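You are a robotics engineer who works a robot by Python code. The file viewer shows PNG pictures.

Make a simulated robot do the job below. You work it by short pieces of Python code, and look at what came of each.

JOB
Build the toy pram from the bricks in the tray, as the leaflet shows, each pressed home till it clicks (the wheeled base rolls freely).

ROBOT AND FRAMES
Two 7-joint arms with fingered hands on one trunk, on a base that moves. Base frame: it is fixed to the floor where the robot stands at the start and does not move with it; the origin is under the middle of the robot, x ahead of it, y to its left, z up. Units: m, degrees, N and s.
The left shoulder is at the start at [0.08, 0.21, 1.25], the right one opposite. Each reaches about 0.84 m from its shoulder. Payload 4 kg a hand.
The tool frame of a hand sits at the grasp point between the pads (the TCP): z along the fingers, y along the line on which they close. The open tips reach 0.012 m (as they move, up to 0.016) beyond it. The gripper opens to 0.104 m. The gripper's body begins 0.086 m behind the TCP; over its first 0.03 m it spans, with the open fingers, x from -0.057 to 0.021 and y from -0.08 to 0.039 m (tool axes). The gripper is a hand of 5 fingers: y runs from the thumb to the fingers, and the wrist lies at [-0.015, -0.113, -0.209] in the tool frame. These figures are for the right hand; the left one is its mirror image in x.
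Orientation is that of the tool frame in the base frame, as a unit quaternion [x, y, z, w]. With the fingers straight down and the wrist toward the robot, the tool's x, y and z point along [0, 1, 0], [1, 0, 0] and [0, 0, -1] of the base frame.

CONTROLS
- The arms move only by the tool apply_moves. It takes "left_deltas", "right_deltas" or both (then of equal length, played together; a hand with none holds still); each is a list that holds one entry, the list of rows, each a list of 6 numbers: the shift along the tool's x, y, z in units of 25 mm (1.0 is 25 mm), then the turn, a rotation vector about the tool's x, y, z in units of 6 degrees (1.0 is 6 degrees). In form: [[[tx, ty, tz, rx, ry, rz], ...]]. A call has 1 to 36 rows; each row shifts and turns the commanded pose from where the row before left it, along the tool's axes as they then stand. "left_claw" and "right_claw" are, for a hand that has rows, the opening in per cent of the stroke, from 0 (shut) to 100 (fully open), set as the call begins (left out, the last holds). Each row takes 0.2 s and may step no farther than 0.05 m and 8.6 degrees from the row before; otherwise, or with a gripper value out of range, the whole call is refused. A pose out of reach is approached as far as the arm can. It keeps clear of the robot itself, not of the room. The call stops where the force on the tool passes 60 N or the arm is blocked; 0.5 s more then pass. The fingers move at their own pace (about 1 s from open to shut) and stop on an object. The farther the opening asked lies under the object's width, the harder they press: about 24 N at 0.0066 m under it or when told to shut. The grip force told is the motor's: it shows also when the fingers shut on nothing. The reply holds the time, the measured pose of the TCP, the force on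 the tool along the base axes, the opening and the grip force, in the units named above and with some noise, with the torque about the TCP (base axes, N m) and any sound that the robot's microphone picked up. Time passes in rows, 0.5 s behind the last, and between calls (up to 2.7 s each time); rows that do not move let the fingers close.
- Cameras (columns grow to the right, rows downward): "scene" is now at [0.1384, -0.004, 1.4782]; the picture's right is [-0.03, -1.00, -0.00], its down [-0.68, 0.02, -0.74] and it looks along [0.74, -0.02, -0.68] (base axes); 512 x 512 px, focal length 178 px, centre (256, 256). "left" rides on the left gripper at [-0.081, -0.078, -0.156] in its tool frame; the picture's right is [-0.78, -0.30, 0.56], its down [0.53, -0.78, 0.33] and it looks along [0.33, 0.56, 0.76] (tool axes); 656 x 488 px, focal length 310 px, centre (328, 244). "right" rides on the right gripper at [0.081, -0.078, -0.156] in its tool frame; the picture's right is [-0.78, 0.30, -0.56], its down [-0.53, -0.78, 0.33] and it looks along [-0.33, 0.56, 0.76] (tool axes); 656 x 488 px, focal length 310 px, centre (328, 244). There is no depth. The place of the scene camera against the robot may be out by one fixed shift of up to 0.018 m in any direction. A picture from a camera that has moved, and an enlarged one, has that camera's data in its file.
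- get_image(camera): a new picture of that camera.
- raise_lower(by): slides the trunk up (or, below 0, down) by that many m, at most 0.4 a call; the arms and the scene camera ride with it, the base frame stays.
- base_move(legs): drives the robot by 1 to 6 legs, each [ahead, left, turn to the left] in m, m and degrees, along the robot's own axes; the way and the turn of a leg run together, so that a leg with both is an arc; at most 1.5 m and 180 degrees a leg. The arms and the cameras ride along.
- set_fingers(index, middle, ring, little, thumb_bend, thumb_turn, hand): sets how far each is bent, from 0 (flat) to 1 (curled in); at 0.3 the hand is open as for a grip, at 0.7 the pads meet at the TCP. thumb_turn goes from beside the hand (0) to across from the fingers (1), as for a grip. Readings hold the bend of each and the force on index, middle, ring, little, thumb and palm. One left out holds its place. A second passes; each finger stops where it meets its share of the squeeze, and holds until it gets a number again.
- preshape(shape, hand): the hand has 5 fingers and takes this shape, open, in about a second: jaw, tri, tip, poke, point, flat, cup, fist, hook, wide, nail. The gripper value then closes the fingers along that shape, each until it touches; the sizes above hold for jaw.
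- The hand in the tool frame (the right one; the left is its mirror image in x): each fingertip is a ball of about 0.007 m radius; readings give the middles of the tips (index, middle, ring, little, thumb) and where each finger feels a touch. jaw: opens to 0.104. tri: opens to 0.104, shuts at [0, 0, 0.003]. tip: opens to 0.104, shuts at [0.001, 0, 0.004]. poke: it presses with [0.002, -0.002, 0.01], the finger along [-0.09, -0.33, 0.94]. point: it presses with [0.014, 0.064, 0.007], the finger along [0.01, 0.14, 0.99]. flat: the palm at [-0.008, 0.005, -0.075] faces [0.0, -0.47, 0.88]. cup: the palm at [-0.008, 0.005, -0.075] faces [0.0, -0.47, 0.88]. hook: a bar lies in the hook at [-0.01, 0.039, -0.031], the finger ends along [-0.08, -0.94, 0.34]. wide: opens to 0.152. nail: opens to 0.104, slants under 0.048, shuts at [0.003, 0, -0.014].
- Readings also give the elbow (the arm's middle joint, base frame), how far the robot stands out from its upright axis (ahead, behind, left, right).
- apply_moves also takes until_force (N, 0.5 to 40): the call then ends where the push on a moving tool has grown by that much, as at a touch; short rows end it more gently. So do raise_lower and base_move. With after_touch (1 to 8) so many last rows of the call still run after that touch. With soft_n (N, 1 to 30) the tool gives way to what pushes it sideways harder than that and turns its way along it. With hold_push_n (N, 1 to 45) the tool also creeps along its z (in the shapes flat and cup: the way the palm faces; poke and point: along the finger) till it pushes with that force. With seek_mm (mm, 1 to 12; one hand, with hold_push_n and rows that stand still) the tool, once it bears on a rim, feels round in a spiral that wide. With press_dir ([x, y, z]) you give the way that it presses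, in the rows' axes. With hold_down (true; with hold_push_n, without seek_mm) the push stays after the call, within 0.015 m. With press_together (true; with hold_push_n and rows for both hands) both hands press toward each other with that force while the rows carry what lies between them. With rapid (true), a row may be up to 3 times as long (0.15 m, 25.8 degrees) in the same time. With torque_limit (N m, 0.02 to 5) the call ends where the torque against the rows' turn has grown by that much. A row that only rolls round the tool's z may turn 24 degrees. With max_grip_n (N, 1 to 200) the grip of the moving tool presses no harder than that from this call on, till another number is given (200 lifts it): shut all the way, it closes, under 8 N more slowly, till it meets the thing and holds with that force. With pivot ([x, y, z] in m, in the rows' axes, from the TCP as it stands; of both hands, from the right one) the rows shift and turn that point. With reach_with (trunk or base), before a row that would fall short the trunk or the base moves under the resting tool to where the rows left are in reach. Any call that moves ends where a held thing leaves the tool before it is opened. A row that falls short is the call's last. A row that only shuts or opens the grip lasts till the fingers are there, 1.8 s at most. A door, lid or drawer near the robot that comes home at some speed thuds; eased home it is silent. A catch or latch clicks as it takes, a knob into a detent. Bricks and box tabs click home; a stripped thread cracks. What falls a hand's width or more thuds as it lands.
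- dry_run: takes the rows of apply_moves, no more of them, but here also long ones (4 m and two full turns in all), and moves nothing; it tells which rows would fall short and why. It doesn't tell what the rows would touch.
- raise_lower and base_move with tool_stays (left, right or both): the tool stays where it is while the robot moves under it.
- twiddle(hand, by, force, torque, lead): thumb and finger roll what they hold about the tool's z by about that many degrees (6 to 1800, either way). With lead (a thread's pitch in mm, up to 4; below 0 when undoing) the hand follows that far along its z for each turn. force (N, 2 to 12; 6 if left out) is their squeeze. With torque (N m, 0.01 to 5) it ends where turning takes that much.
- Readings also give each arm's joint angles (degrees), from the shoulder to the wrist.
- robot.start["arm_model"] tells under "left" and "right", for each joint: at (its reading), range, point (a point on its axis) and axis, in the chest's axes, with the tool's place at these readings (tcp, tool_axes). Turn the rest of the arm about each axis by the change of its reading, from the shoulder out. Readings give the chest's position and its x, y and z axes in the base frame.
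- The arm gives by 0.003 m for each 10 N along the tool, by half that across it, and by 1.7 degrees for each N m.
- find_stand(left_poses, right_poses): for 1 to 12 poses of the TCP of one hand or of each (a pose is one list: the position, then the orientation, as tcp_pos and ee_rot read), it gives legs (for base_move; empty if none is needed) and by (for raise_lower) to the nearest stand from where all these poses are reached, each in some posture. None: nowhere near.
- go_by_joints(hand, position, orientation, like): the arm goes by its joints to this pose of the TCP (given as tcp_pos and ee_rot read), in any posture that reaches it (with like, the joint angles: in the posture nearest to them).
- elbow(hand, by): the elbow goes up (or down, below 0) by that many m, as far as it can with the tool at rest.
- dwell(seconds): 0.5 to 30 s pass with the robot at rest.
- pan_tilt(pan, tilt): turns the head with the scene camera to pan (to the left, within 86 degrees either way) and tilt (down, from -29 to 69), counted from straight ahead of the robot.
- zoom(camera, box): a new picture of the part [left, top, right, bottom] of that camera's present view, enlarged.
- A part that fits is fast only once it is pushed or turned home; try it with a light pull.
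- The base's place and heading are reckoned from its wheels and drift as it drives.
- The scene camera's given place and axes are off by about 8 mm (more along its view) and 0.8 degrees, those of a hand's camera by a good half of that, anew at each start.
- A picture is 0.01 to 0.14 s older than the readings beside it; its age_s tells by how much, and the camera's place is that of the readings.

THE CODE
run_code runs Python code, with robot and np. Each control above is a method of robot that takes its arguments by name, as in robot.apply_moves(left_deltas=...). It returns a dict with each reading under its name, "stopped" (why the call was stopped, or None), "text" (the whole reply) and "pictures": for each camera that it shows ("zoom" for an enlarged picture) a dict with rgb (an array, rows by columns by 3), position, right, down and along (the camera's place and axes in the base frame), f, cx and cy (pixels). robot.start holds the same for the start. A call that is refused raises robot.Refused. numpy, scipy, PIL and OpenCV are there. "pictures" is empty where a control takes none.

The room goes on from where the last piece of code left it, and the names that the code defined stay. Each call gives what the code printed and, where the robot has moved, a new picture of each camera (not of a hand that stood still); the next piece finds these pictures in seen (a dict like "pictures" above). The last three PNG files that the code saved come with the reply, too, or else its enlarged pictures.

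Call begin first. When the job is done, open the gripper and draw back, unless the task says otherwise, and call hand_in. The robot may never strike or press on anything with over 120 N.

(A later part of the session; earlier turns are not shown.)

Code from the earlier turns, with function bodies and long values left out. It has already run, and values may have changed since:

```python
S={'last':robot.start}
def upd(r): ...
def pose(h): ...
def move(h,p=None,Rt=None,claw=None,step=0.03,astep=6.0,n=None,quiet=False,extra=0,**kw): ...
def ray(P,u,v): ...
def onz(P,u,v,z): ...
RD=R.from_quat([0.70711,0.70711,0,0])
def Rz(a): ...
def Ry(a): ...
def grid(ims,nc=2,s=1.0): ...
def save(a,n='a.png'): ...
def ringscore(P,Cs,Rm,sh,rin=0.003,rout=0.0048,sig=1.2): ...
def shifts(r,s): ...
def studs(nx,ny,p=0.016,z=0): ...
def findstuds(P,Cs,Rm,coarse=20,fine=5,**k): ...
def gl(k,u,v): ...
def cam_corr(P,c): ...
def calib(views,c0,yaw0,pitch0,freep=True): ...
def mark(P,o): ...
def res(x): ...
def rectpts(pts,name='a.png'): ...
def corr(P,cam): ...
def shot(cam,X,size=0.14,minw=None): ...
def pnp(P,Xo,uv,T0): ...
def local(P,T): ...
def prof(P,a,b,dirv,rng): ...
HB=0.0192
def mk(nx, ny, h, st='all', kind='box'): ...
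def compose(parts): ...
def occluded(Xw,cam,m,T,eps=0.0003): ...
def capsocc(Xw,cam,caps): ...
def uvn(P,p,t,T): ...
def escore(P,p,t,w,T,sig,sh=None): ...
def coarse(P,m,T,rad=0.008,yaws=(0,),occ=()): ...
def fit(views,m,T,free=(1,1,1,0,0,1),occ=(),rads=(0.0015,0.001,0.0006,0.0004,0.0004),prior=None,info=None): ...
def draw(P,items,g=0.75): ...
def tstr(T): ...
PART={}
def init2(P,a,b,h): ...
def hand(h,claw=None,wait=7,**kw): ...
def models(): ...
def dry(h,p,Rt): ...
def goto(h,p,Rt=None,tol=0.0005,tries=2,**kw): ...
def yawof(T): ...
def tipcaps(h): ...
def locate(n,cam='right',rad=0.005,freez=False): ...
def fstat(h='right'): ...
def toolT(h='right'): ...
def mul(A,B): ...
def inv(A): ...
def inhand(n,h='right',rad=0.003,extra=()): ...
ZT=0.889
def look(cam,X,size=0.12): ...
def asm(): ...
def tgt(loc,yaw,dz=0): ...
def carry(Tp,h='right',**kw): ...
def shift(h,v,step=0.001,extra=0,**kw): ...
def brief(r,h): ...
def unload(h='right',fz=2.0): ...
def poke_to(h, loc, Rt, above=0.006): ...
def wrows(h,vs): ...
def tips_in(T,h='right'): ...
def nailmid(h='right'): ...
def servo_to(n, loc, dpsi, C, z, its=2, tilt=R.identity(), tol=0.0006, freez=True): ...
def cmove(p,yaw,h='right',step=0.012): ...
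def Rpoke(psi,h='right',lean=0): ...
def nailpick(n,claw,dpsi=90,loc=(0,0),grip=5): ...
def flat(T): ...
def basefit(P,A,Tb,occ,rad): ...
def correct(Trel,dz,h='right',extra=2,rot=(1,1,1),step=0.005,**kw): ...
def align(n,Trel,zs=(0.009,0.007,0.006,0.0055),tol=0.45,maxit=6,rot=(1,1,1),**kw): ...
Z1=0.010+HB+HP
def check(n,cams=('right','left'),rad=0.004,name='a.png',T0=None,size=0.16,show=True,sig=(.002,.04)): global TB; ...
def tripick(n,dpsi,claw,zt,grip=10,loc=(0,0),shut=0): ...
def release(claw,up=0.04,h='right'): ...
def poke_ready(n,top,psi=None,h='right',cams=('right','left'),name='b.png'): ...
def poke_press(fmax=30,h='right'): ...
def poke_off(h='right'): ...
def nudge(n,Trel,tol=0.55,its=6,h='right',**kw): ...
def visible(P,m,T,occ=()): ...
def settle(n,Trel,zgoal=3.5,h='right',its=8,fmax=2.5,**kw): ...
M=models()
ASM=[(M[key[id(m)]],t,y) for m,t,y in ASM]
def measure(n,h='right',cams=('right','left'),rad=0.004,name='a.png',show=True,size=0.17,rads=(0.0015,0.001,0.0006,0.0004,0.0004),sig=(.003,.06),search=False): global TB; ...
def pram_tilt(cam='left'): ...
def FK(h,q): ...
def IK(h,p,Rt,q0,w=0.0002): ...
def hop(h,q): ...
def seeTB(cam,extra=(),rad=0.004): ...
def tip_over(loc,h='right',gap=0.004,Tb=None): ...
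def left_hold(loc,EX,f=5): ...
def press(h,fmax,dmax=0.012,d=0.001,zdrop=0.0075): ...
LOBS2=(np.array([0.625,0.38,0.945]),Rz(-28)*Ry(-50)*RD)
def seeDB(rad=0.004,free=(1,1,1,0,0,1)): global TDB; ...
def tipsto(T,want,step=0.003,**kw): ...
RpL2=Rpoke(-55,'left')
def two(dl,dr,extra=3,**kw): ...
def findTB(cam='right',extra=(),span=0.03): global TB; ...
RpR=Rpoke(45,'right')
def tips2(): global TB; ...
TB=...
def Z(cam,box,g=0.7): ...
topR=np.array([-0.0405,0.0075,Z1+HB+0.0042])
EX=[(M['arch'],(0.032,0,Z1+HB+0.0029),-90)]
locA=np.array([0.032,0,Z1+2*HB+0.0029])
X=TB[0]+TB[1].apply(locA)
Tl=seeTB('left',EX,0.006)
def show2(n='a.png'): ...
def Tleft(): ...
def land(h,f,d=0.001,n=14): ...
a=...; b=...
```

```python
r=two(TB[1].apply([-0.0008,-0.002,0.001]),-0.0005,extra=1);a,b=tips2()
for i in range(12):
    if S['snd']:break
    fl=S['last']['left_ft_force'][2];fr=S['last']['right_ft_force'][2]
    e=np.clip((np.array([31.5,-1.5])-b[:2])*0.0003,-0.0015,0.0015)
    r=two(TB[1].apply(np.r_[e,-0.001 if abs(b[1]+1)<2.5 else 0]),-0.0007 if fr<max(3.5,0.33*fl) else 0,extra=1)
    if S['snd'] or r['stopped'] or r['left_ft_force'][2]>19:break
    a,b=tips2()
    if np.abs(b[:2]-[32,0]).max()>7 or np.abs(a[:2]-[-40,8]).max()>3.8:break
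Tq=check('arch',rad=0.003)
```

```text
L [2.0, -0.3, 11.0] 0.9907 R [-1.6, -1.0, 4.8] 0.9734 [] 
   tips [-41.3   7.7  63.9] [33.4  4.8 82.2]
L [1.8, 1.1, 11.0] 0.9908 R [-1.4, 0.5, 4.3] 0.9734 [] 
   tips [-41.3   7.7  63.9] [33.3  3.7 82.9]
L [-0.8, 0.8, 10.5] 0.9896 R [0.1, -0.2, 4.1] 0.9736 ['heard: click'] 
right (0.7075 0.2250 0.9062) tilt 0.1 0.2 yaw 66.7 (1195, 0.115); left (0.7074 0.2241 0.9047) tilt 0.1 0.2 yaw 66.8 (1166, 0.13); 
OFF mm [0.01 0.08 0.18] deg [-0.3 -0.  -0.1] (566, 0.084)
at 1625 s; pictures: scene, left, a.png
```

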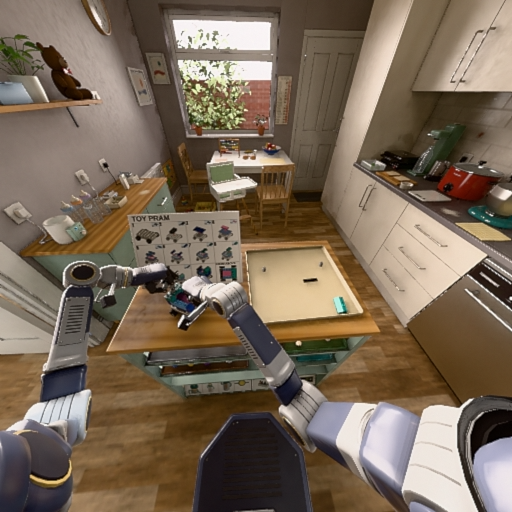

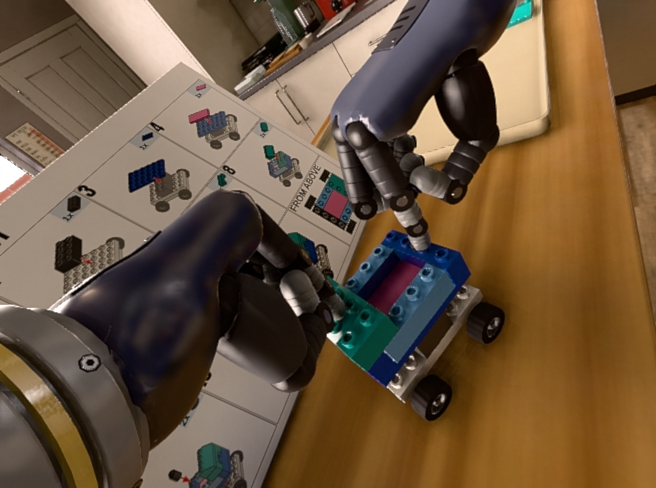

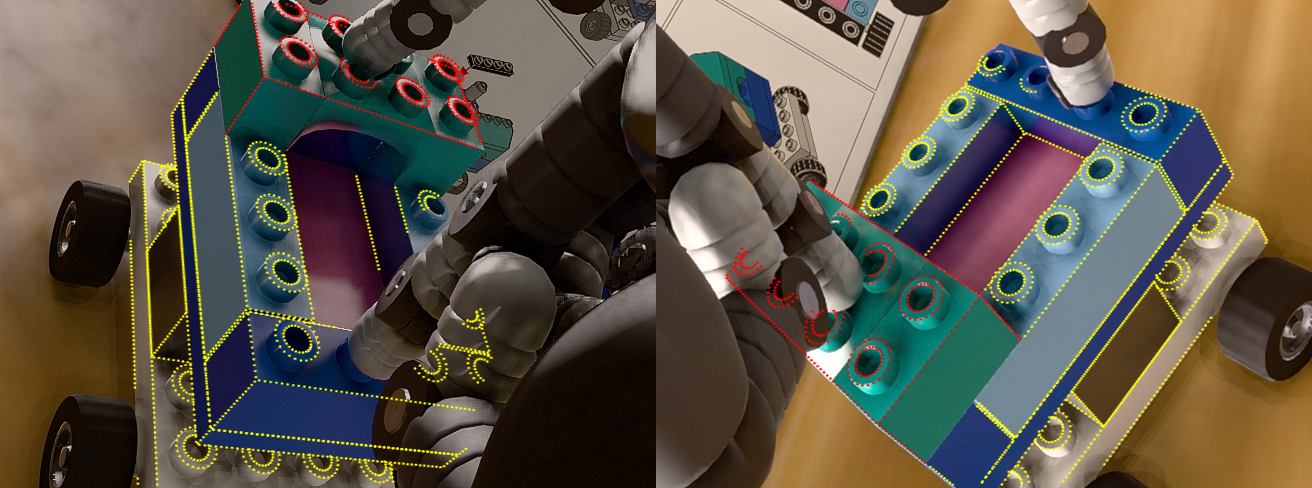

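```python
r=two(0.004,0.0,extra=1)
r=two(0.003,0.003,extra=1)
r=two(0.012,0.012,extra=0)
ASM.append((M['arch'],(0.032,0,Z1+HB),-90))
r=shift('right',TB[1].apply([-0.02,0,0.035]),0.012)
def left_back():
    shift('left',TB[1].apply([0.03,0.01,0.02]),0.012)
    move('left',[0.66,0.37,1.02],Rz(-42)*Ry(-30)*RD,quiet=True,astep=4,step=0.02)
    move('left',*LOBS2,quiet=True,astep=4,step=0.02,extra=1);S['dTBleft']=np.array([0.0005,-0.0012,0.0])
left_back()
findTB('right',(),0.009)
move('right',[0.68,0.0,1.02],Rz(10)*RD,quiet=True)
upd(robot.preshape(shape='tri',hand='right'))
T=PART['slope'][1]
r=move('right',T[0]+[0,0,0.09],Rz(yawof(T))*RD,claw=76,max_grip_n=12,extra=3)
P,m,T=locate('slope',rad=0.007);save(draw(P,[(m,T)]))
print([ (b[0].round(4),b[1].round(4)) for b in m['boxes']])
```

```text
L [-1.5, 0.4, 3.2] 0.9902 R [-0.6, -0.7, 4.1] 0.9734 [] 
L [-0.1, 0.3, 1.0] 0.99 R [0.3, 0.7, 0.5] 0.9744 [] 
L [-0.9, 0.5, 0.5] 1.003 R [-0.2, 0.6, 0.2] 0.9864 [] 
right (0.7101 0.2227 0.9063) tilt -0.0 0.3 yaw 63.2 (2160, 0.142)
right t 1640.5 pos [0.6919, -0.3542, 0.9753] F [0.9, 0.2, 0.1] w 0.0805 g 0.1 stop: 
slope (0.6930 -0.3552 0.8890) tilt 0.0 0.0 yaw -5.4 (493, 0.108)
[(array([-0.0316, -0.0156,  0.    ]), array([0.0316, 0.    , 0.0192])), (array([-0.0316,  0.    ,  0.    ]), array([0.0316, 0.0156, 0.006 ]))]
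at 1640 s; pictures: scene, right, left, a.png
```

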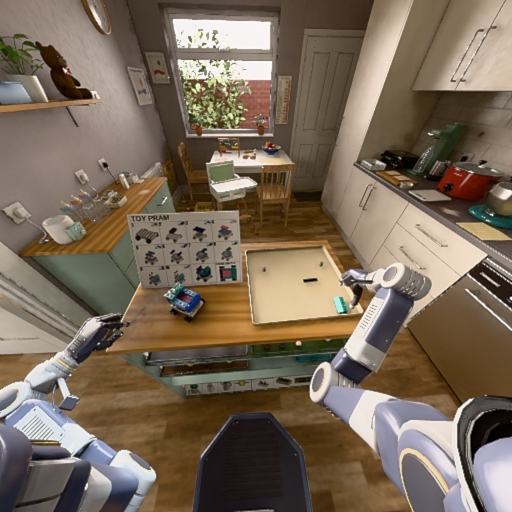

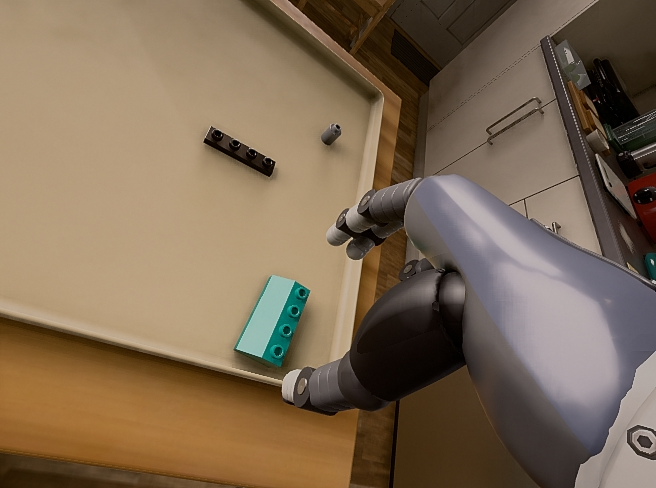

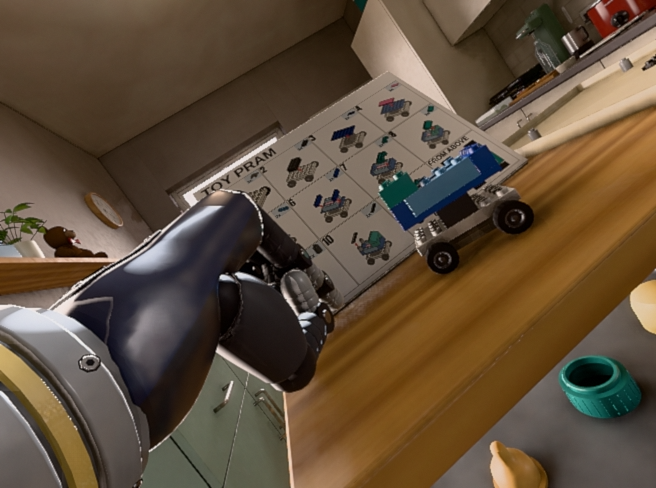

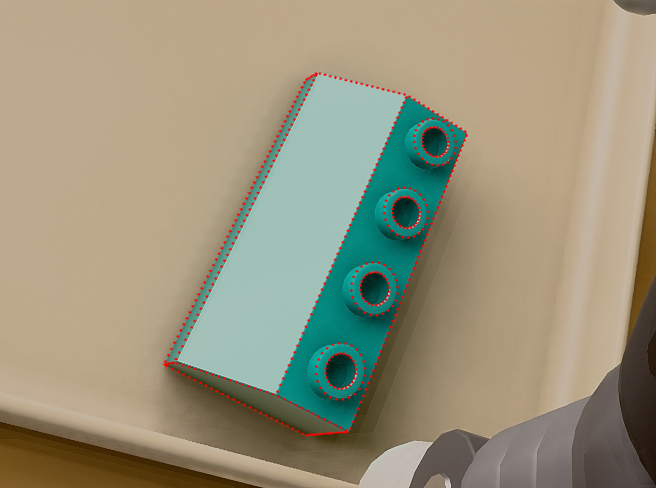

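```python
for z in (0.0,0.012,0.02): print(z,[T[1].inv().apply(onz(P,*uv,ZT+z)-T[0]).round(4) for uv in ((200,440),(200,472),(580,300),(640,300))])
upd(robot.preshape(shape='poke',hand='right'));r=hand('right',None,wait=4,max_grip_n=12)
Rp=Rpoke(-5,'right');locS=np.array([0.016,-0.008,HB+0.0034])
X=T[0]+T[1].apply(locS)
goto('right',X+[0,0,0.03],Rp)
P,m,T=locate('slope',rad=0.005,freez=True)
tip_over(locS,'right',0.008,T);P,m,T=locate('slope',rad=0.003,freez=True);print(tips_in(T)[0])
tip_over(locS,'right',0.003,T);P,m,T=locate('slope',rad=0.003,freez=True);print(tips_in(T)[0])
land('right',0.8,0.001,8);P,m,T=locate('slope',rad=0.003,freez=True);print(tips_in(T)[0]);p0=pose('right')[0]
r=shift('right',T[1].apply([0.02,0,0]),0.003,until_force=4,extra=1);brief(r,'right');print(r['right_finger forces'])
PART['slope']=('slope',(T[0]+pose('right')[0]-p0,T[1]))
P,m,T=locate('slope',rad=0.006,freez=True);print(tips_in(T)[0]);save(draw(P,[(m,T)]))
```

```text
0.0 [array([-0.0404,  0.0032,  0.    ]), array([-0.0452,  0.0007,  0.    ]), array([ 0.0205, -0.0655,  0.    ]), array([ 0.0282, -0.0813,  0.    ])]
0.012 [array([-0.0423,  0.007 ,  0.012 ]), array([-0.0469,  0.0045,  0.012 ]), array([ 0.0155, -0.0582,  0.012 ]), array([ 0.0228, -0.0732,  0.012 ])]
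0.02 [array([-0.0436,  0.0095,  0.02  ]), array([-0.048 ,  0.0071,  0.02  ]), array([ 0.0121, -0.0533,  0.02  ]), array([ 0.0191, -0.0678,  0.02  ])]
slope (0.6942 -0.3560 0.8879) tilt 0.0 0.0 yaw -5.3 (483, 0.105)
slope (0.6937 -0.3553 0.8891) tilt 0.0 0.0 yaw -5.4 (442, 0.106)
[16.  -8.8 38.1]
slope (0.6942 -0.3537 0.8887) tilt 0.0 0.0 yaw -5.4 (414, 0.104)
[15.5 -7.6 32.3]
right landed [0.1, -0.4, 1.4] 1.6
slope (0.6931 -0.3548 0.8875) tilt 0.0 0.0 yaw -5.3 (405, 0.106)
[15.9 -7.3 30.1]
right t 1653.1 pos [0.7257, -0.3671, 0.9212] F [0.5, 0.6, 0.2] w 0.0 g 0.0 stop: 
[0.7, 0.1, 0.0, 0.0, 0.1, 0.0]
slope (0.7100 -0.3565 0.8875) tilt 0.0 0.0 yaw -4.8 (398, 0.073)
[17.1 -6.6 28.4]
at 1653 s; pictures: scene, right, a.png
```

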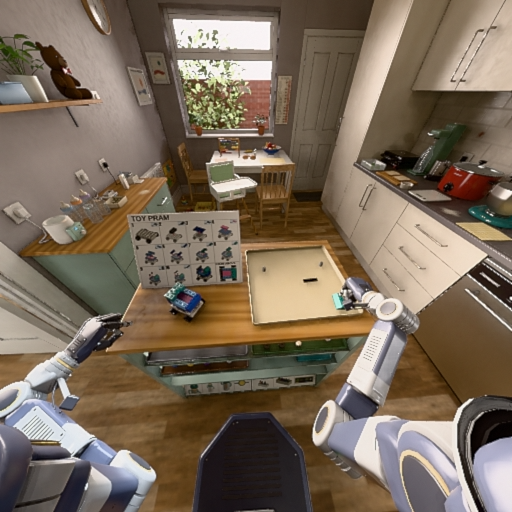

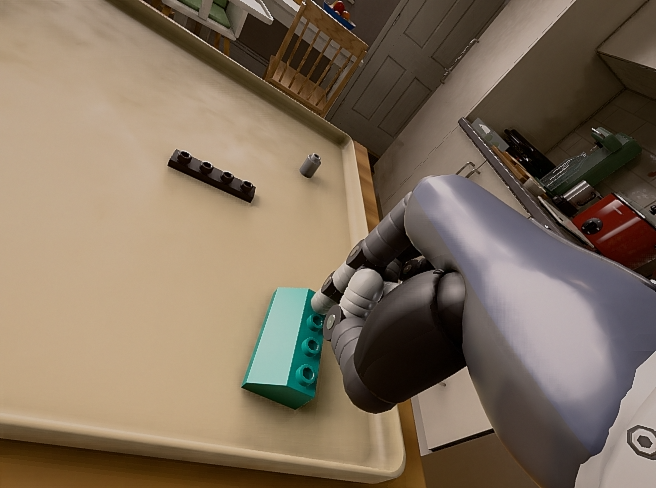

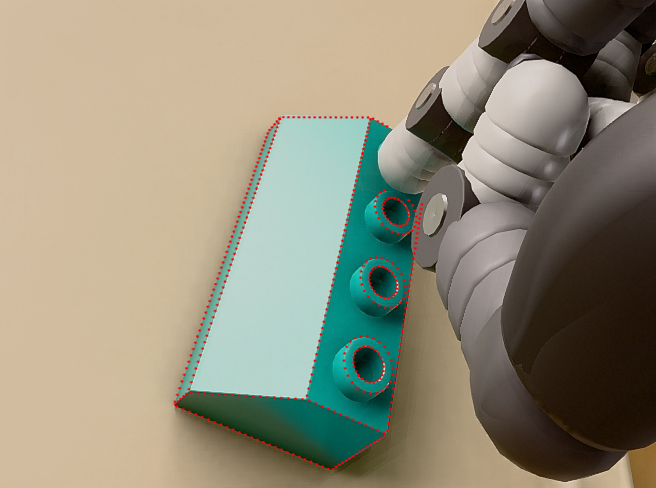

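```python
p0=pose('right')[0]
r=shift('right',T[1].apply([0.016,0,-0.0005]),0.003,until_force=4,extra=1);brief(r,'right')
PART['slope']=('slope',(T[0]+pose('right')[0]-p0,T[1]))
P,m,T=locate('slope',rad=0.006,freez=True);print(tips_in(T)[0])
r=shift('right',[0,0,0.065],0.006)
upd(robot.preshape(shape='tri',hand='right'))
P,m,T=tripick('slope',0,78,0.0135,grip=10,shut=45,loc=(0,-0.003))
print(tips_in(T));save(draw(P,[(m,T)]))
```

```text
right t 1655.1 pos [0.7439, -0.3682, 0.9206] F [-0.1, 0.2, 2.6] w 0.0 g 0.0 stop: 
slope (0.7272 -0.3593 0.8907) tilt 0.0 0.0 yaw -1.8 (191, 0.12)
[19.2 -6.5 27.1]
every row is in reach
slope (0.7188 -0.3570 0.8890) tilt 0.0 0.0 yaw -5.5 (369, 0.153)
slope (0.7193 -0.3579 0.8867) tilt 0.0 0.0 yaw -5.0 (475, 0.107)
  err [ -6.3  -0.8 -15.9]
slope (0.7198 -0.3580 0.8881) tilt 0.0 0.0 yaw -5.1 (494, 0.107)
  err [ 0.5  0.2 -0. ]
slope (0.7198 -0.3580 0.8881) tilt 0.0 0.0 yaw -5.1 (495, 0.107)
  err [ 0.5  0.2 -4.1]
slope (0.7205 -0.3579 0.8879) tilt 0.0 0.0 yaw -4.9 (487, 0.107)
  err [-0.8  0.1  0.2]
right t 1666.8 pos [0.7208, -0.3626, 0.9063] F [-0.2, -0.4, 0.7] w 0.0826 g 0.0 stop: 
slope (0.7201 -0.3577 0.8883) tilt 0.0 0.0 yaw -5.1 (479, 0.105)
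tool in part [ 0.6 -3.7 16.6]
  fingers [1.8, 2.6, 0.1, 0.1, 4.6, 0.0] w 0.0582 g 4.9 tips [[8.0, 35.9, 4.3], [-9.0, 35.7, 4.8], [0.4, -39.3, 2.8]]
  fingers [4.6, 5.4, 0.1, 0.0, 10.0, 0.0] w 0.0591 g 10.2 tips [[8.4, 34.7, 4.6], [-8.9, 35.9, 4.2], [0.1, -37.6, 3.4]]
slope (0.7204 -0.3588 0.8873) tilt 0.0 0.0 yaw -4.8 (422, 0.108)
[[ 35.7   5.9   9.3]
 [ 36.9 -11.4   9.8]
 [-36.6  -2.3  10.2]]
right t 1673.3 pos [0.7208, -0.3614, 0.9145] F [-0.1, 0.4, 0.1] w 0.0591 g 10.2 stop: 
held (0.7192 -0.3594 0.8985) tilt 0.3 0.1 yaw -4.9 (423, 0.106) in tool [ 2.6 -1.2 13.6]
[[ 35.8   5.8   9.2]
 [ 37.  -11.5   9.7]
 [-36.5  -2.4  10. ]]
at 1673 s; pictures: scene, right, a.png
```

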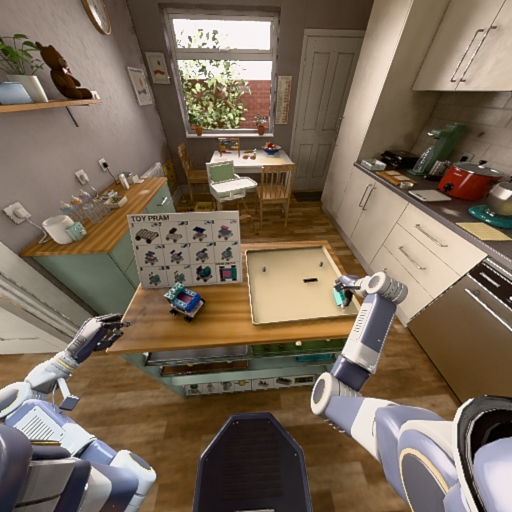

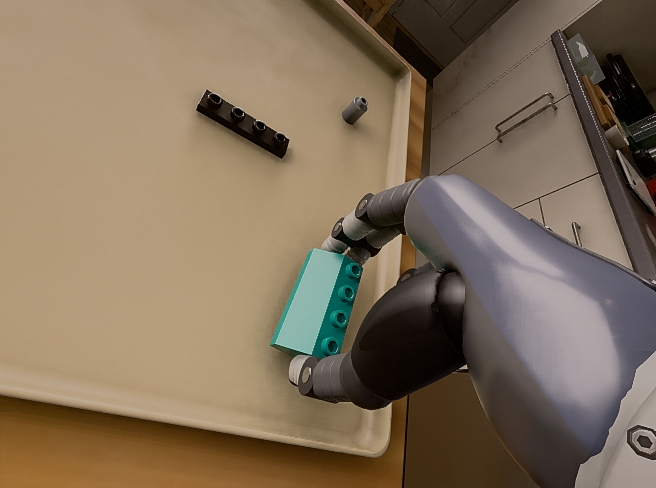

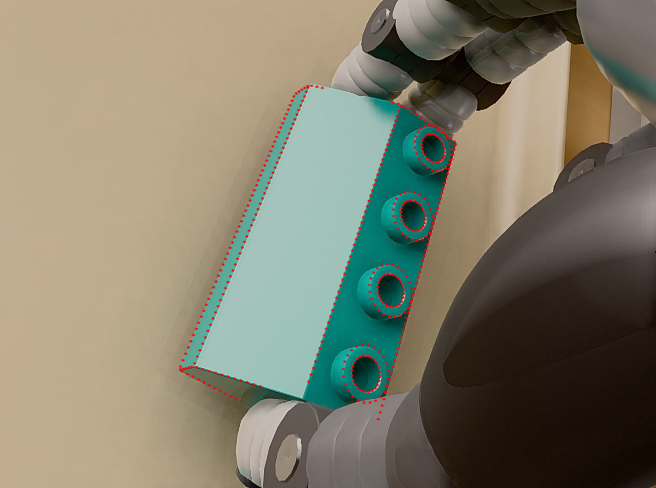

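```python
LOC=np.array([0.032,0,Z1+2*HB]);YAW=-90
yw=yawof(TB)+YAW
cmove([0.72,-0.35,0.96],-5,step=0.015);cmove([0.69,-0.10,1.01],yw,step=0.02);cmove([0.68,0.12,1.02],yw,step=0.02)
Tp=tgt(LOC,YAW,0.035);cmove(Tp[0],yw)
P,m,T=inhand('slope',rad=0.002);fstat()
findTB('right',(),0.006)
carry(tgt(LOC,YAW,0.016))
Trel=measure('slope',rad=0.004)
```

```text
held (0.7214 0.2519 1.0166) tilt 0.7 -0.2 yaw -26.6 (431, 0.105) in tool [ 3.1 -1.6 13.1]
  fingers [4.3, 5.3, 0.0, 0.1, 9.6, 0.1] w 0.057 g 10.0 tips [[9.4, 35.1, 3.9], [-8.3, 35.0, 4.2], [-0.2, -39.0, 3.0]]
right (0.7080 0.2246 0.9082) tilt 0.1 0.0 yaw 63.4 (1168, 0.161)
right (0.7085 0.2237 0.9057) tilt 0.1 0.0 yaw 63.5 (792, 0.156); left (0.7104 0.2235 0.9080) tilt 0.1 0.2 yaw 63.6 (734, 0.101); 
OFF [ 1.33  1.76 16.51] deg [ 0.6  0.5 -0.7] (one cam [ 1.2  1.6 16.2] ) in tool [ 3.7 -2.1 12.4] [-179.9   -0.5   90.5]
at 1687 s; pictures: scene, right, a.png
```

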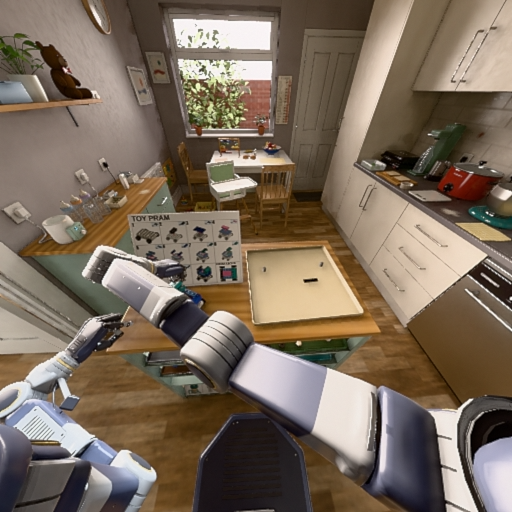

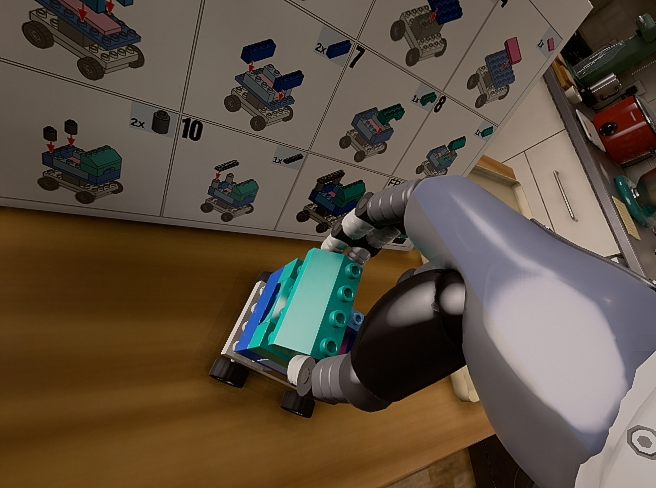

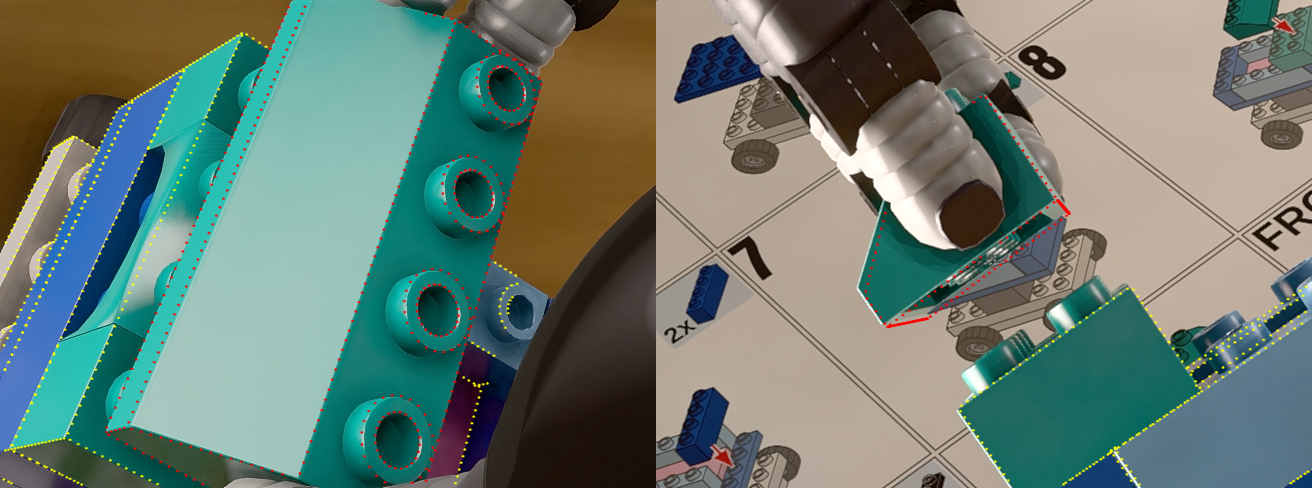

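```python
m=M['slope'];p=m['p']
print(np.unique(p[np.abs(p[:,1]-0.01565)<1e-4][:,2].round(4)))
print(np.unique(p[(np.abs(p[:,0]-0.03165)<1e-4)&(p[:,1]>-0.001)&(p[:,2]>0.001)][:,1:].round(4),axis=0))
Q=S['views'][1]
Tq=Trel
for uv in [(858-656,287),(885-656,325),(884-656,202)]:
    o,d=ray(Q,*uv);o=Tq[1].inv().apply(o-Tq[0]);d=Tq[1].inv().apply(d);print(o+d*(-0.03165-o[0])/d[0])
Q=S['views'][0]
for uv in [(133,426),(107,431)]:
    o,d=ray(Q,*uv);o=Tq[1].inv().apply(o-Tq[0]);d=Tq[1].inv().apply(d);print(o+d*(-0.03165-o[0])/d[0],o+d*(0.01565-o[1])/d[1])
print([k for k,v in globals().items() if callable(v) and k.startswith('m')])
```

```text
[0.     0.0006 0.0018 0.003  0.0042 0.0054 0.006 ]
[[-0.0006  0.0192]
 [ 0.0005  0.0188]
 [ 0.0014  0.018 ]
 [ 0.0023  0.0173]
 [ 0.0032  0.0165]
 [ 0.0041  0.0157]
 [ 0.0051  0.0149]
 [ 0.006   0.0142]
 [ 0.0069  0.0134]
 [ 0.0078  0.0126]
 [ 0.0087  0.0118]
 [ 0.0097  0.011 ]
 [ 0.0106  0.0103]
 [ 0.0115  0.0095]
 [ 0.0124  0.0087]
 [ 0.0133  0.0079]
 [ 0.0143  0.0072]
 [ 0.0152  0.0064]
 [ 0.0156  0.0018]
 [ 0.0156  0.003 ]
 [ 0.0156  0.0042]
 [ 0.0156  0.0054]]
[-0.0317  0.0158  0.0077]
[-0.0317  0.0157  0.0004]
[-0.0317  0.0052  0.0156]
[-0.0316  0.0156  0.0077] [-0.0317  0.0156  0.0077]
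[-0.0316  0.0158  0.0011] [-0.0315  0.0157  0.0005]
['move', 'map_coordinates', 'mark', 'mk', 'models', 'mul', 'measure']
at 1687 s; pictures: none, as the robot has not moved
```

```python
p=M['slope']['p'];k=p[:,1]>0
zt=HB-(HB-0.006)*p[k,1]/0.01565
p[k,2]+=0.0012*(p[k,1]/0.01565)*np.clip(p[k,2]/zt,0,1)
Trel=measure('slope',rad=0.002,show=False)
Trel=align('slope',Trel,zs=(0.009,0.007,0.006,0.0055),maxit=5)
Trel=nudge('slope',Trel,tol=0.45,its=4)
Trel=settle('slope',Trel,zgoal=3.6)
Trel=measure('slope',rad=0.002);brief(S['last'],'right');fstat()
```

```text
OFF [ 1.38  1.83 16.59] deg [ 0.8  0.6 -0.9] (one cam [ 1.3  1.8 16.5] ) in tool [ 3.7 -2.2 12.3] [-179.9   -0.7   90.7]
OFF [-0.25  0.42  8.  ] deg [-0.   0.3  0. ] (one cam [-0.2  0.4  8. ] ) in tool [ 3.7 -2.1 12.5] [-179.8   -0.6   90.6]
OFF [-0.23  0.05  8.41] deg [ 0.3 -0.1  0.3] (one cam [-0.4 -0.   8.2] ) in tool [ 3.6 -2.1 12.3] [-179.8   -0.6   90.3]
OFF [-0.22 -0.5   5.67] deg [-0.1  0.  -0.2] (one cam [-0.4 -0.7  5.3] ) in tool [ 3.6 -2.2 12.2] [179.9  -0.7  90.3]
OFF [-0.83  0.13  6.11] deg [-0.1 -0.   0.3] (one cam [-1.  -0.1  5.8] ) in tool [ 3.6 -2.2 12.2] [-179.9   -0.7   90.3]
OFF [-0.16  0.07  4.76] deg [-0.   0.2 -0.2] (one cam [-0.3 -0.1  4.5] ) in tool [ 3.6 -2.1 12.2] [179.9  -0.7  90.3]
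OFF [-0.15  0.07  4.95] deg [-0.   0.2 -0.2] (one cam [-0.3 -0.1  4.6] ) in tool [ 3.6 -2.2 12.2] [179.9  -0.7  90.3]
   F [0.7, 0.5, 0.3] base tilt [0.1 0.1]
OFF [ 0.32 -0.    3.91] deg [-0.1  0.7 -0.9] (one cam [ 0.2 -0.1  3.7] ) in tool [ 3.8 -2.1 12.5] [179.5  -0.7  91.1]
   F [-0.5, -0.1, -0.4] base tilt [0.  0.1]
OFF [-0.01  0.1   3.35] deg [ 0.   0.6 -0.2] (one cam [-0.1  0.   3.1] ) in tool [ 3.7 -2.1 12.4] [179.5  -0.8  90.9]
   F [-0.6, 0.7, 0.3] base tilt [-0.  0.]
right (0.7085 0.2252 0.9067) tilt -0.0 0.1 yaw 62.8 (751, 0.156); left (0.7076 0.2232 0.9067) tilt 0.0 0.2 yaw 63.1 (749, 0.113); 
OFF [-0.01  0.1   3.32] deg [ 0.1  0.6 -0.2] (one cam [-0.1 -0.   3.1] ) in tool [ 3.7 -2.1 12.3] [179.5  -0.8  90.9]
right t 1693.1 pos [0.7238, 0.2487, 0.9969] F [-0.6, 0.7, 0.3] w 0.0575 g 10.3 stop: 
  fingers [4.4, 5.4, 0.0, 0.1, 10.3, 0.1] w 0.0575 g 10.3 tips [[8.2, 35.0, 4.4], [-8.3, 35.0, 4.2], [1.2, -38.3, 2.4]]
at 1693 s; pictures: scene, right, a.png
```

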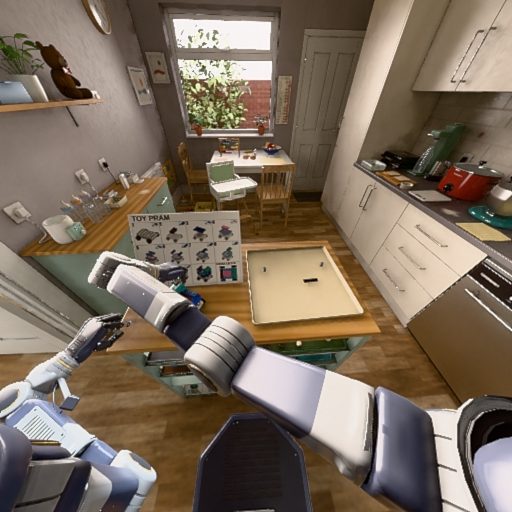

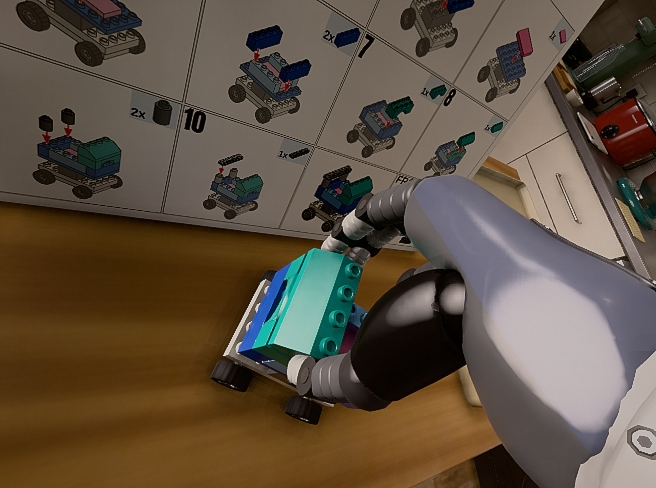

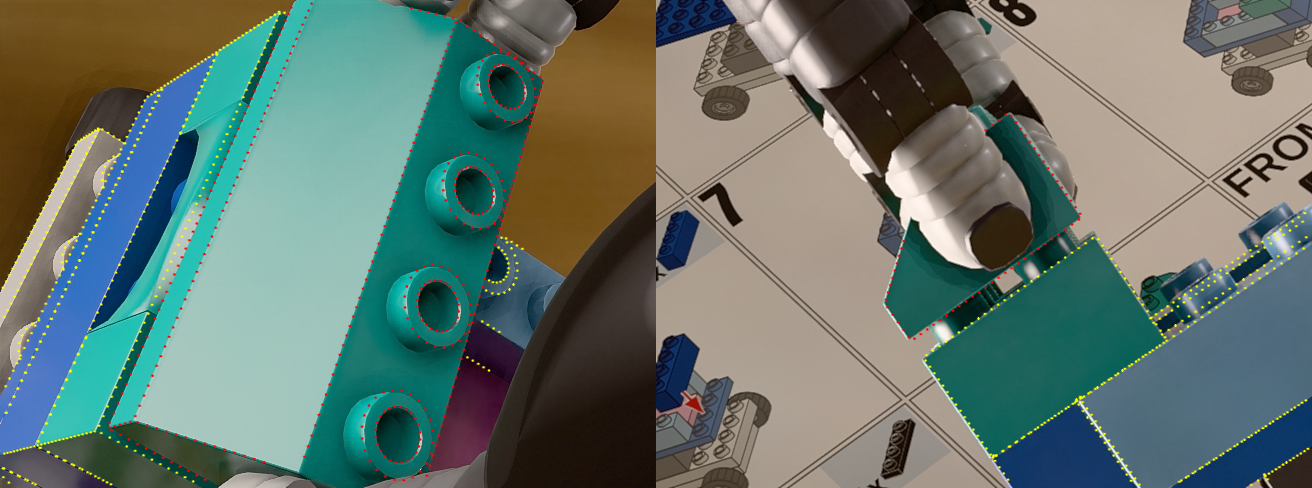

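```python
r=press('right',4.5,dmax=0.005,d=0.0008)
Trel=measure('slope',rad=0.002,show=False)
unload('right');hand('right',76,wait=7);shift('right',[0,0,0.035],0.005,extra=1)
Tq=check('slope',rad=0.004,name='b.png')
r=shift('right',TB[1].apply([-0.06,0.01,0.01]),0.015)
upd(robot.preshape(shape='poke',hand='right'));r=hand('right',None,wait=6,max_grip_n=12)
RpR=Rpoke(40,'right')
X=TB[0]+TB[1].apply(topR)
move('right',X+TB[1].apply([-0.01,0,0.07]),RpR,quiet=True);goto('right',X+[0,0,0.03],RpR)
EX=[(M['slope'],(0.032,0,Z1+2*HB+0.003),-90)]
findTB('right',EX,0.006)
locA=np.array([0.0315,0,Z1+3*HB+0.003])
X=TB[0]+TB[1].apply(locA)
move('left',[0.65,0.38,1.02],Rz(-42)*Ry(-30)*RD,quiet=True,astep=4)
r=move('left',X+TB[1].apply([0.035,0,0.04]),RpL2,step=0.015,astep=4,until_force=4,quiet=True)
r=move('left',X+TB[1].apply([0.0,0,0.028]),RpL2,step=0.005,until_force=3,extra=1,quiet=True)
S['dTBleft']=np.zeros(3);Tl=seeTB('left',EX,0.006);S['dTBleft']=Tl[0]-TB[0];print(tstr(Tl),S['fit'])
tip_over(locA,'left',0.009,Tl);tip_over(topR,'right',0.005)
a,b=tips2();show2()
```

```text
press 996.6:3 996.4:3 996.4:3 997.9:4 997.6:6 F [-1.2, -0.2, 6.3] []  
OFF [0.   0.13 3.02] deg [ 0.1  0.3 -0.2] (one cam [-0.1  0.   2.8] ) in tool [ 3.3 -2.2 11.7] [179.6  -0.9  90.6]
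right t 1698.2 pos [0.7246, 0.2489, 0.998] F [-0.9, 0.4, 1.4] w 0.0583 g 10.0 stop: 
right (0.7082 0.2240 0.9062) tilt 0.3 0.1 yaw 63.2 (1034, 0.136); left (0.7084 0.2231 0.9066) tilt 0.0 0.1 yaw 64.0 (758, 0.119); 
OFF mm [0.08 0.03 3.14] deg [-0.2 -0.1  0. ] (526, 0.104)
right (0.7089 0.2249 0.9066) tilt -0.2 0.2 yaw 63.1 (1986, 0.146)
(0.7094 0.2224 0.9060) tilt 0.1 0.1 yaw 63.1 (1669, 0.13)
   tips [-39.7   7.2  71.6] [ 35.1  -0.6 111.5]
at 1726 s; pictures: scene, right, left, b.png, a.png
```

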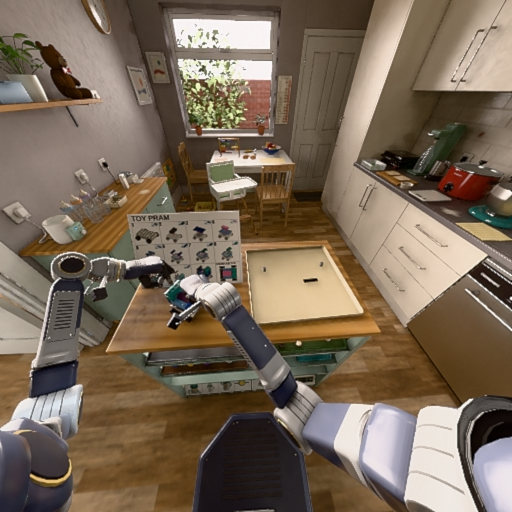

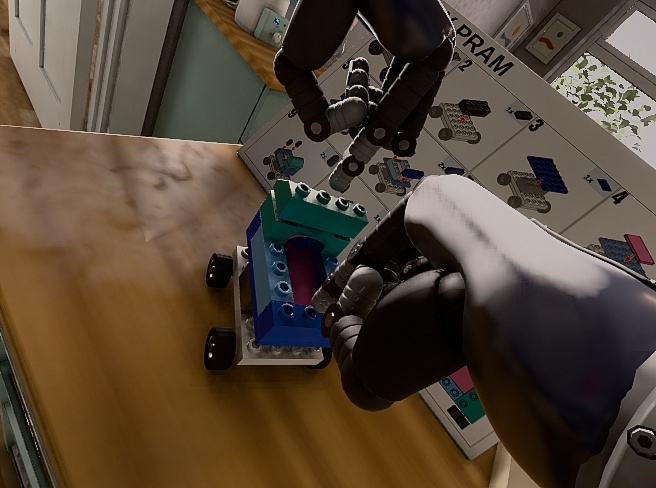

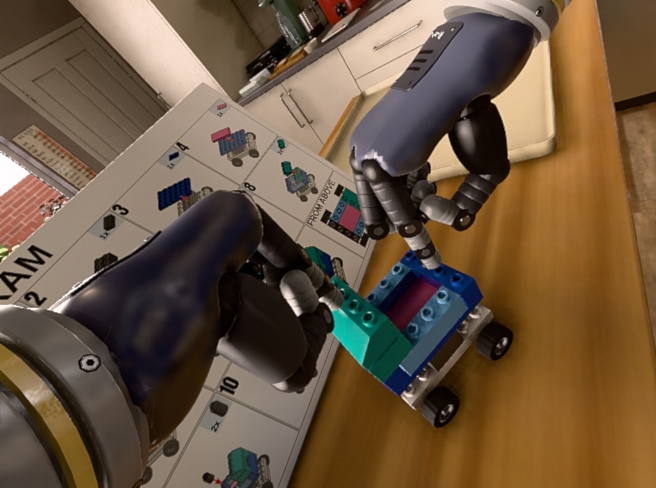

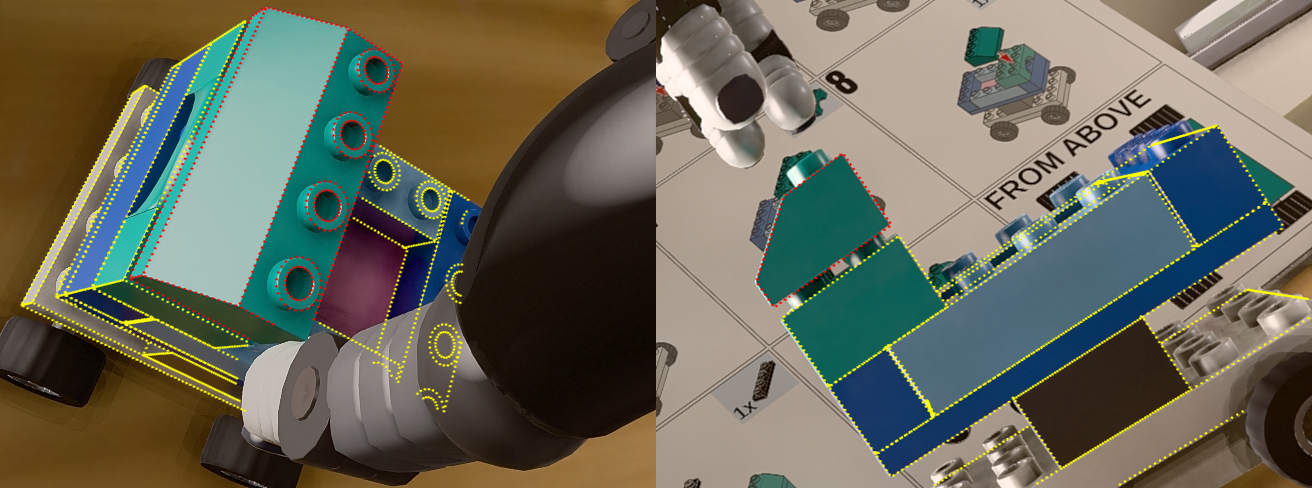

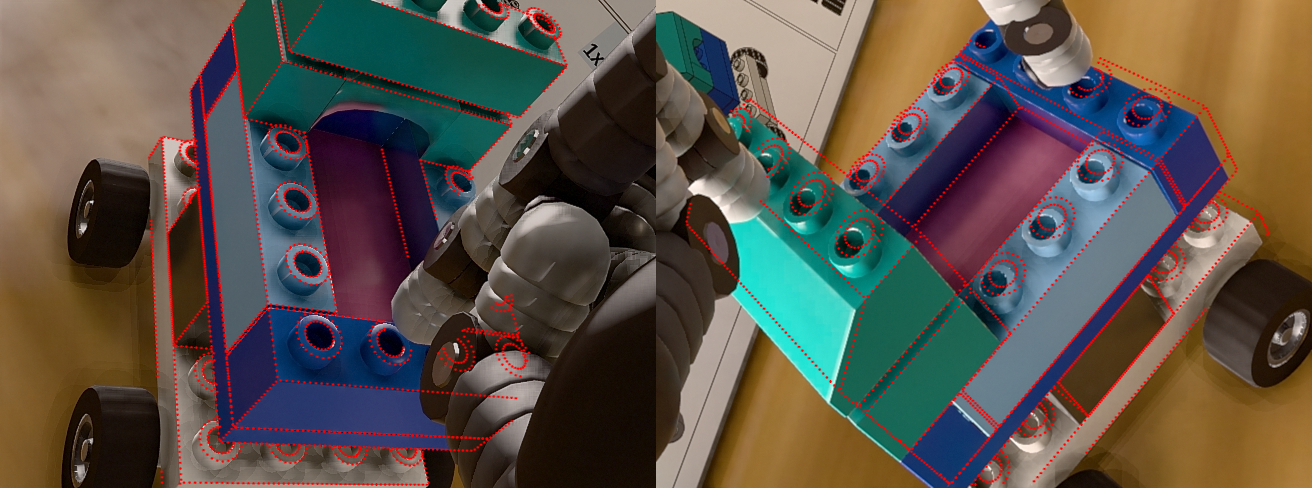

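```python
def tips2(rad=0.004):
    global TB
    TB=seeTB('right',EX,0.003);f1=S['fit'];Tl=seeTB('left',EX,rad);S['dTBleft']=Tl[0]-TB[0];S['Tl']=Tl;a,b=tips_in(TB)[0],tips_in(Tl,'left')[0];print('   tips',a,b,f1[0],S['fit'][0]);return a,b
def show2(n='a.png'): save(grid([draw(S['Pright'],[(S['A'],TB)]),draw(S['Pleft'],[(S['A'],S['Tl'])])],2),n)
S['dTBleft']=np.zeros(3);a,b=tips2(0.006)
locA=np.array([0.0305,-0.0005,Z1+3*HB+0.003])
tip_over(locA,'left',0.006,S['Tl']);a,b=tips2()
tip_over(locA,'left',0.003,S['Tl']);a,b=tips2()
land('left',2.5);a,b=tips2()
tip_over(topR,'right',0.002);a,b=tips2()
land('right',3.0,0.0008);a,b=tips2();show2()
```

```text
tips [-39.7   7.2  71.6] [ 31.9  -0.2 111.9] 1591 1523
   tips [-39.7   7.2  71.7] [ 30.7   0.2 109.6] 1575 1493
   tips [-38.7   7.3  71.9] [ 31.2  -1.2 106.8] 1544 1501
left landed [-1.9, 0.3, 4.7] 4.9
   tips [-35.5   7.8  72.1] [ 33.5  -0.8 103.3] 1528 1486
   tips [-41.3   7.5  67.1] [ 33.7  -0.4 103.2] 1560 1510
right landed [-0.7, 1.2, 3.4] 4.1
   tips [-40.2   8.1  64.6] [ 34.6   0.6 103.6] 1554 1507
at 1738 s; pictures: scene, right, left, a.png
```

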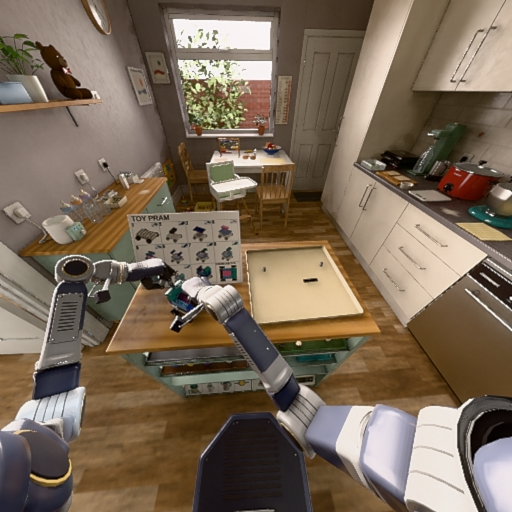

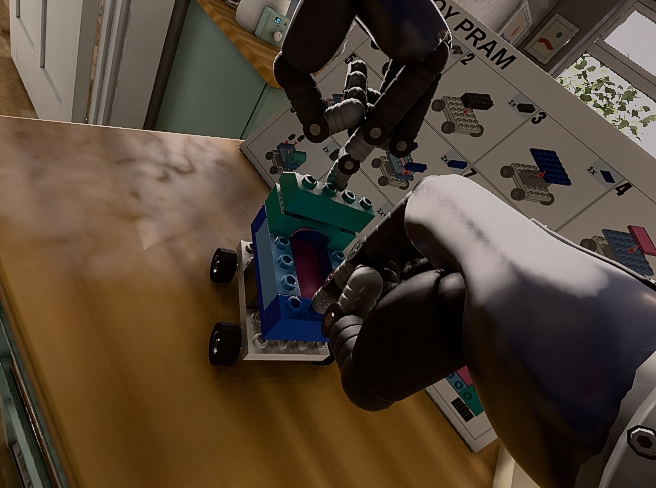

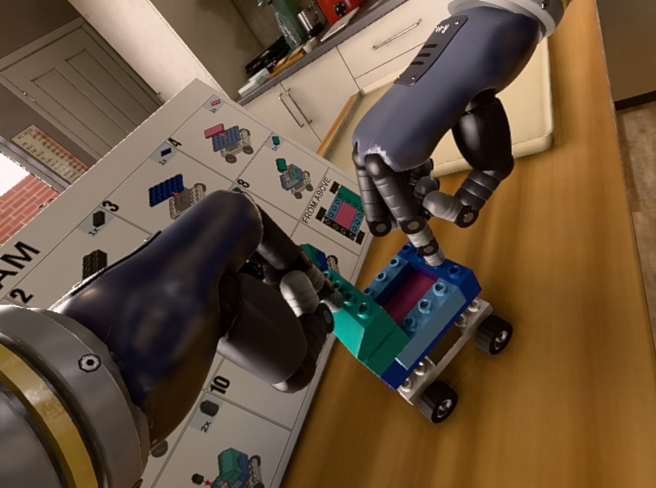

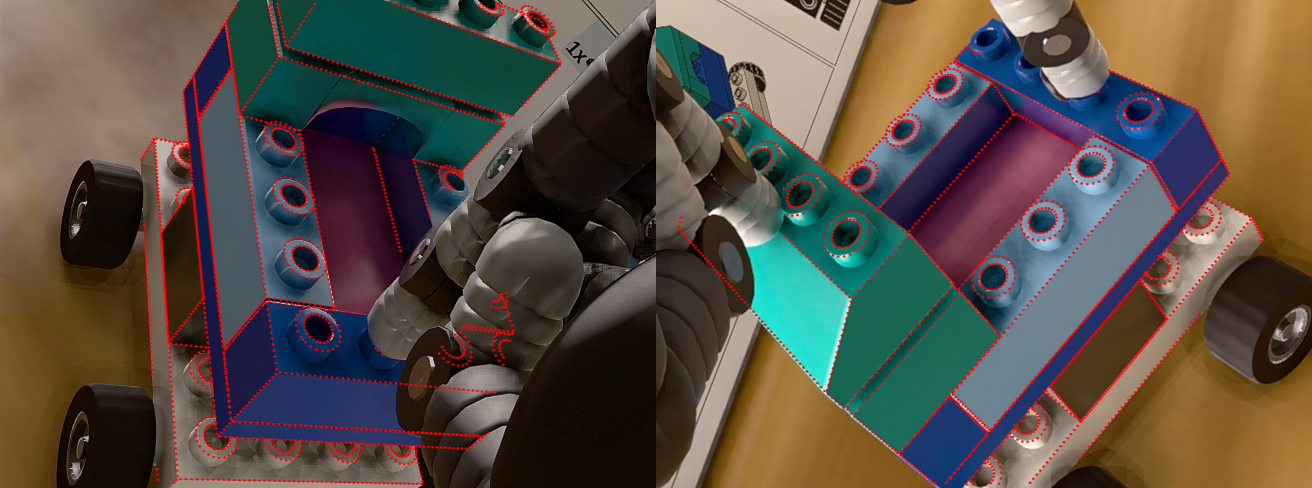

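```python
r=two(0.0035,0.0003,extra=1);a,b=tips2()
tip_over(np.array([0.0308,-0.0005,Z1+3*HB+0.003]),'left',0.003,S['Tl']);a,b=tips2()
if abs(b[0]-30.8)>1 or abs(b[1]+0.5)>1.2:
    shift('left',TB[1].apply(np.r_[([30.8,-0.5]-b[:2])*0.0005,0]),0.001,extra=2);a,b=tips2()
land('left',3);a,b=tips2();print(S['last']['right_ft_force']);show2()
```

```text
L [-0.7, 0.6, 0.3] 1.0126 R [0.1, -1.3, 2.4] 0.9733 [] 
   tips [-38.    7.2  64.1] [ 33.7  -0.9 105.1] 1535 1467
   tips [-38.6  11.4  62.8] [ 34.5  -1.  105.7] 831 905
   tips [-38.5  11.3  63.1] [ 33.8  -1.3 105.1] 787 877
left landed [0.1, 0.4, -0.7] 0.0
   tips [-39.4  10.9  62.3] [29.2  0.2 90.3] 573 532
[0.6, -0.1, 0.2]
at 1754 s; pictures: scene, left, a.png
```

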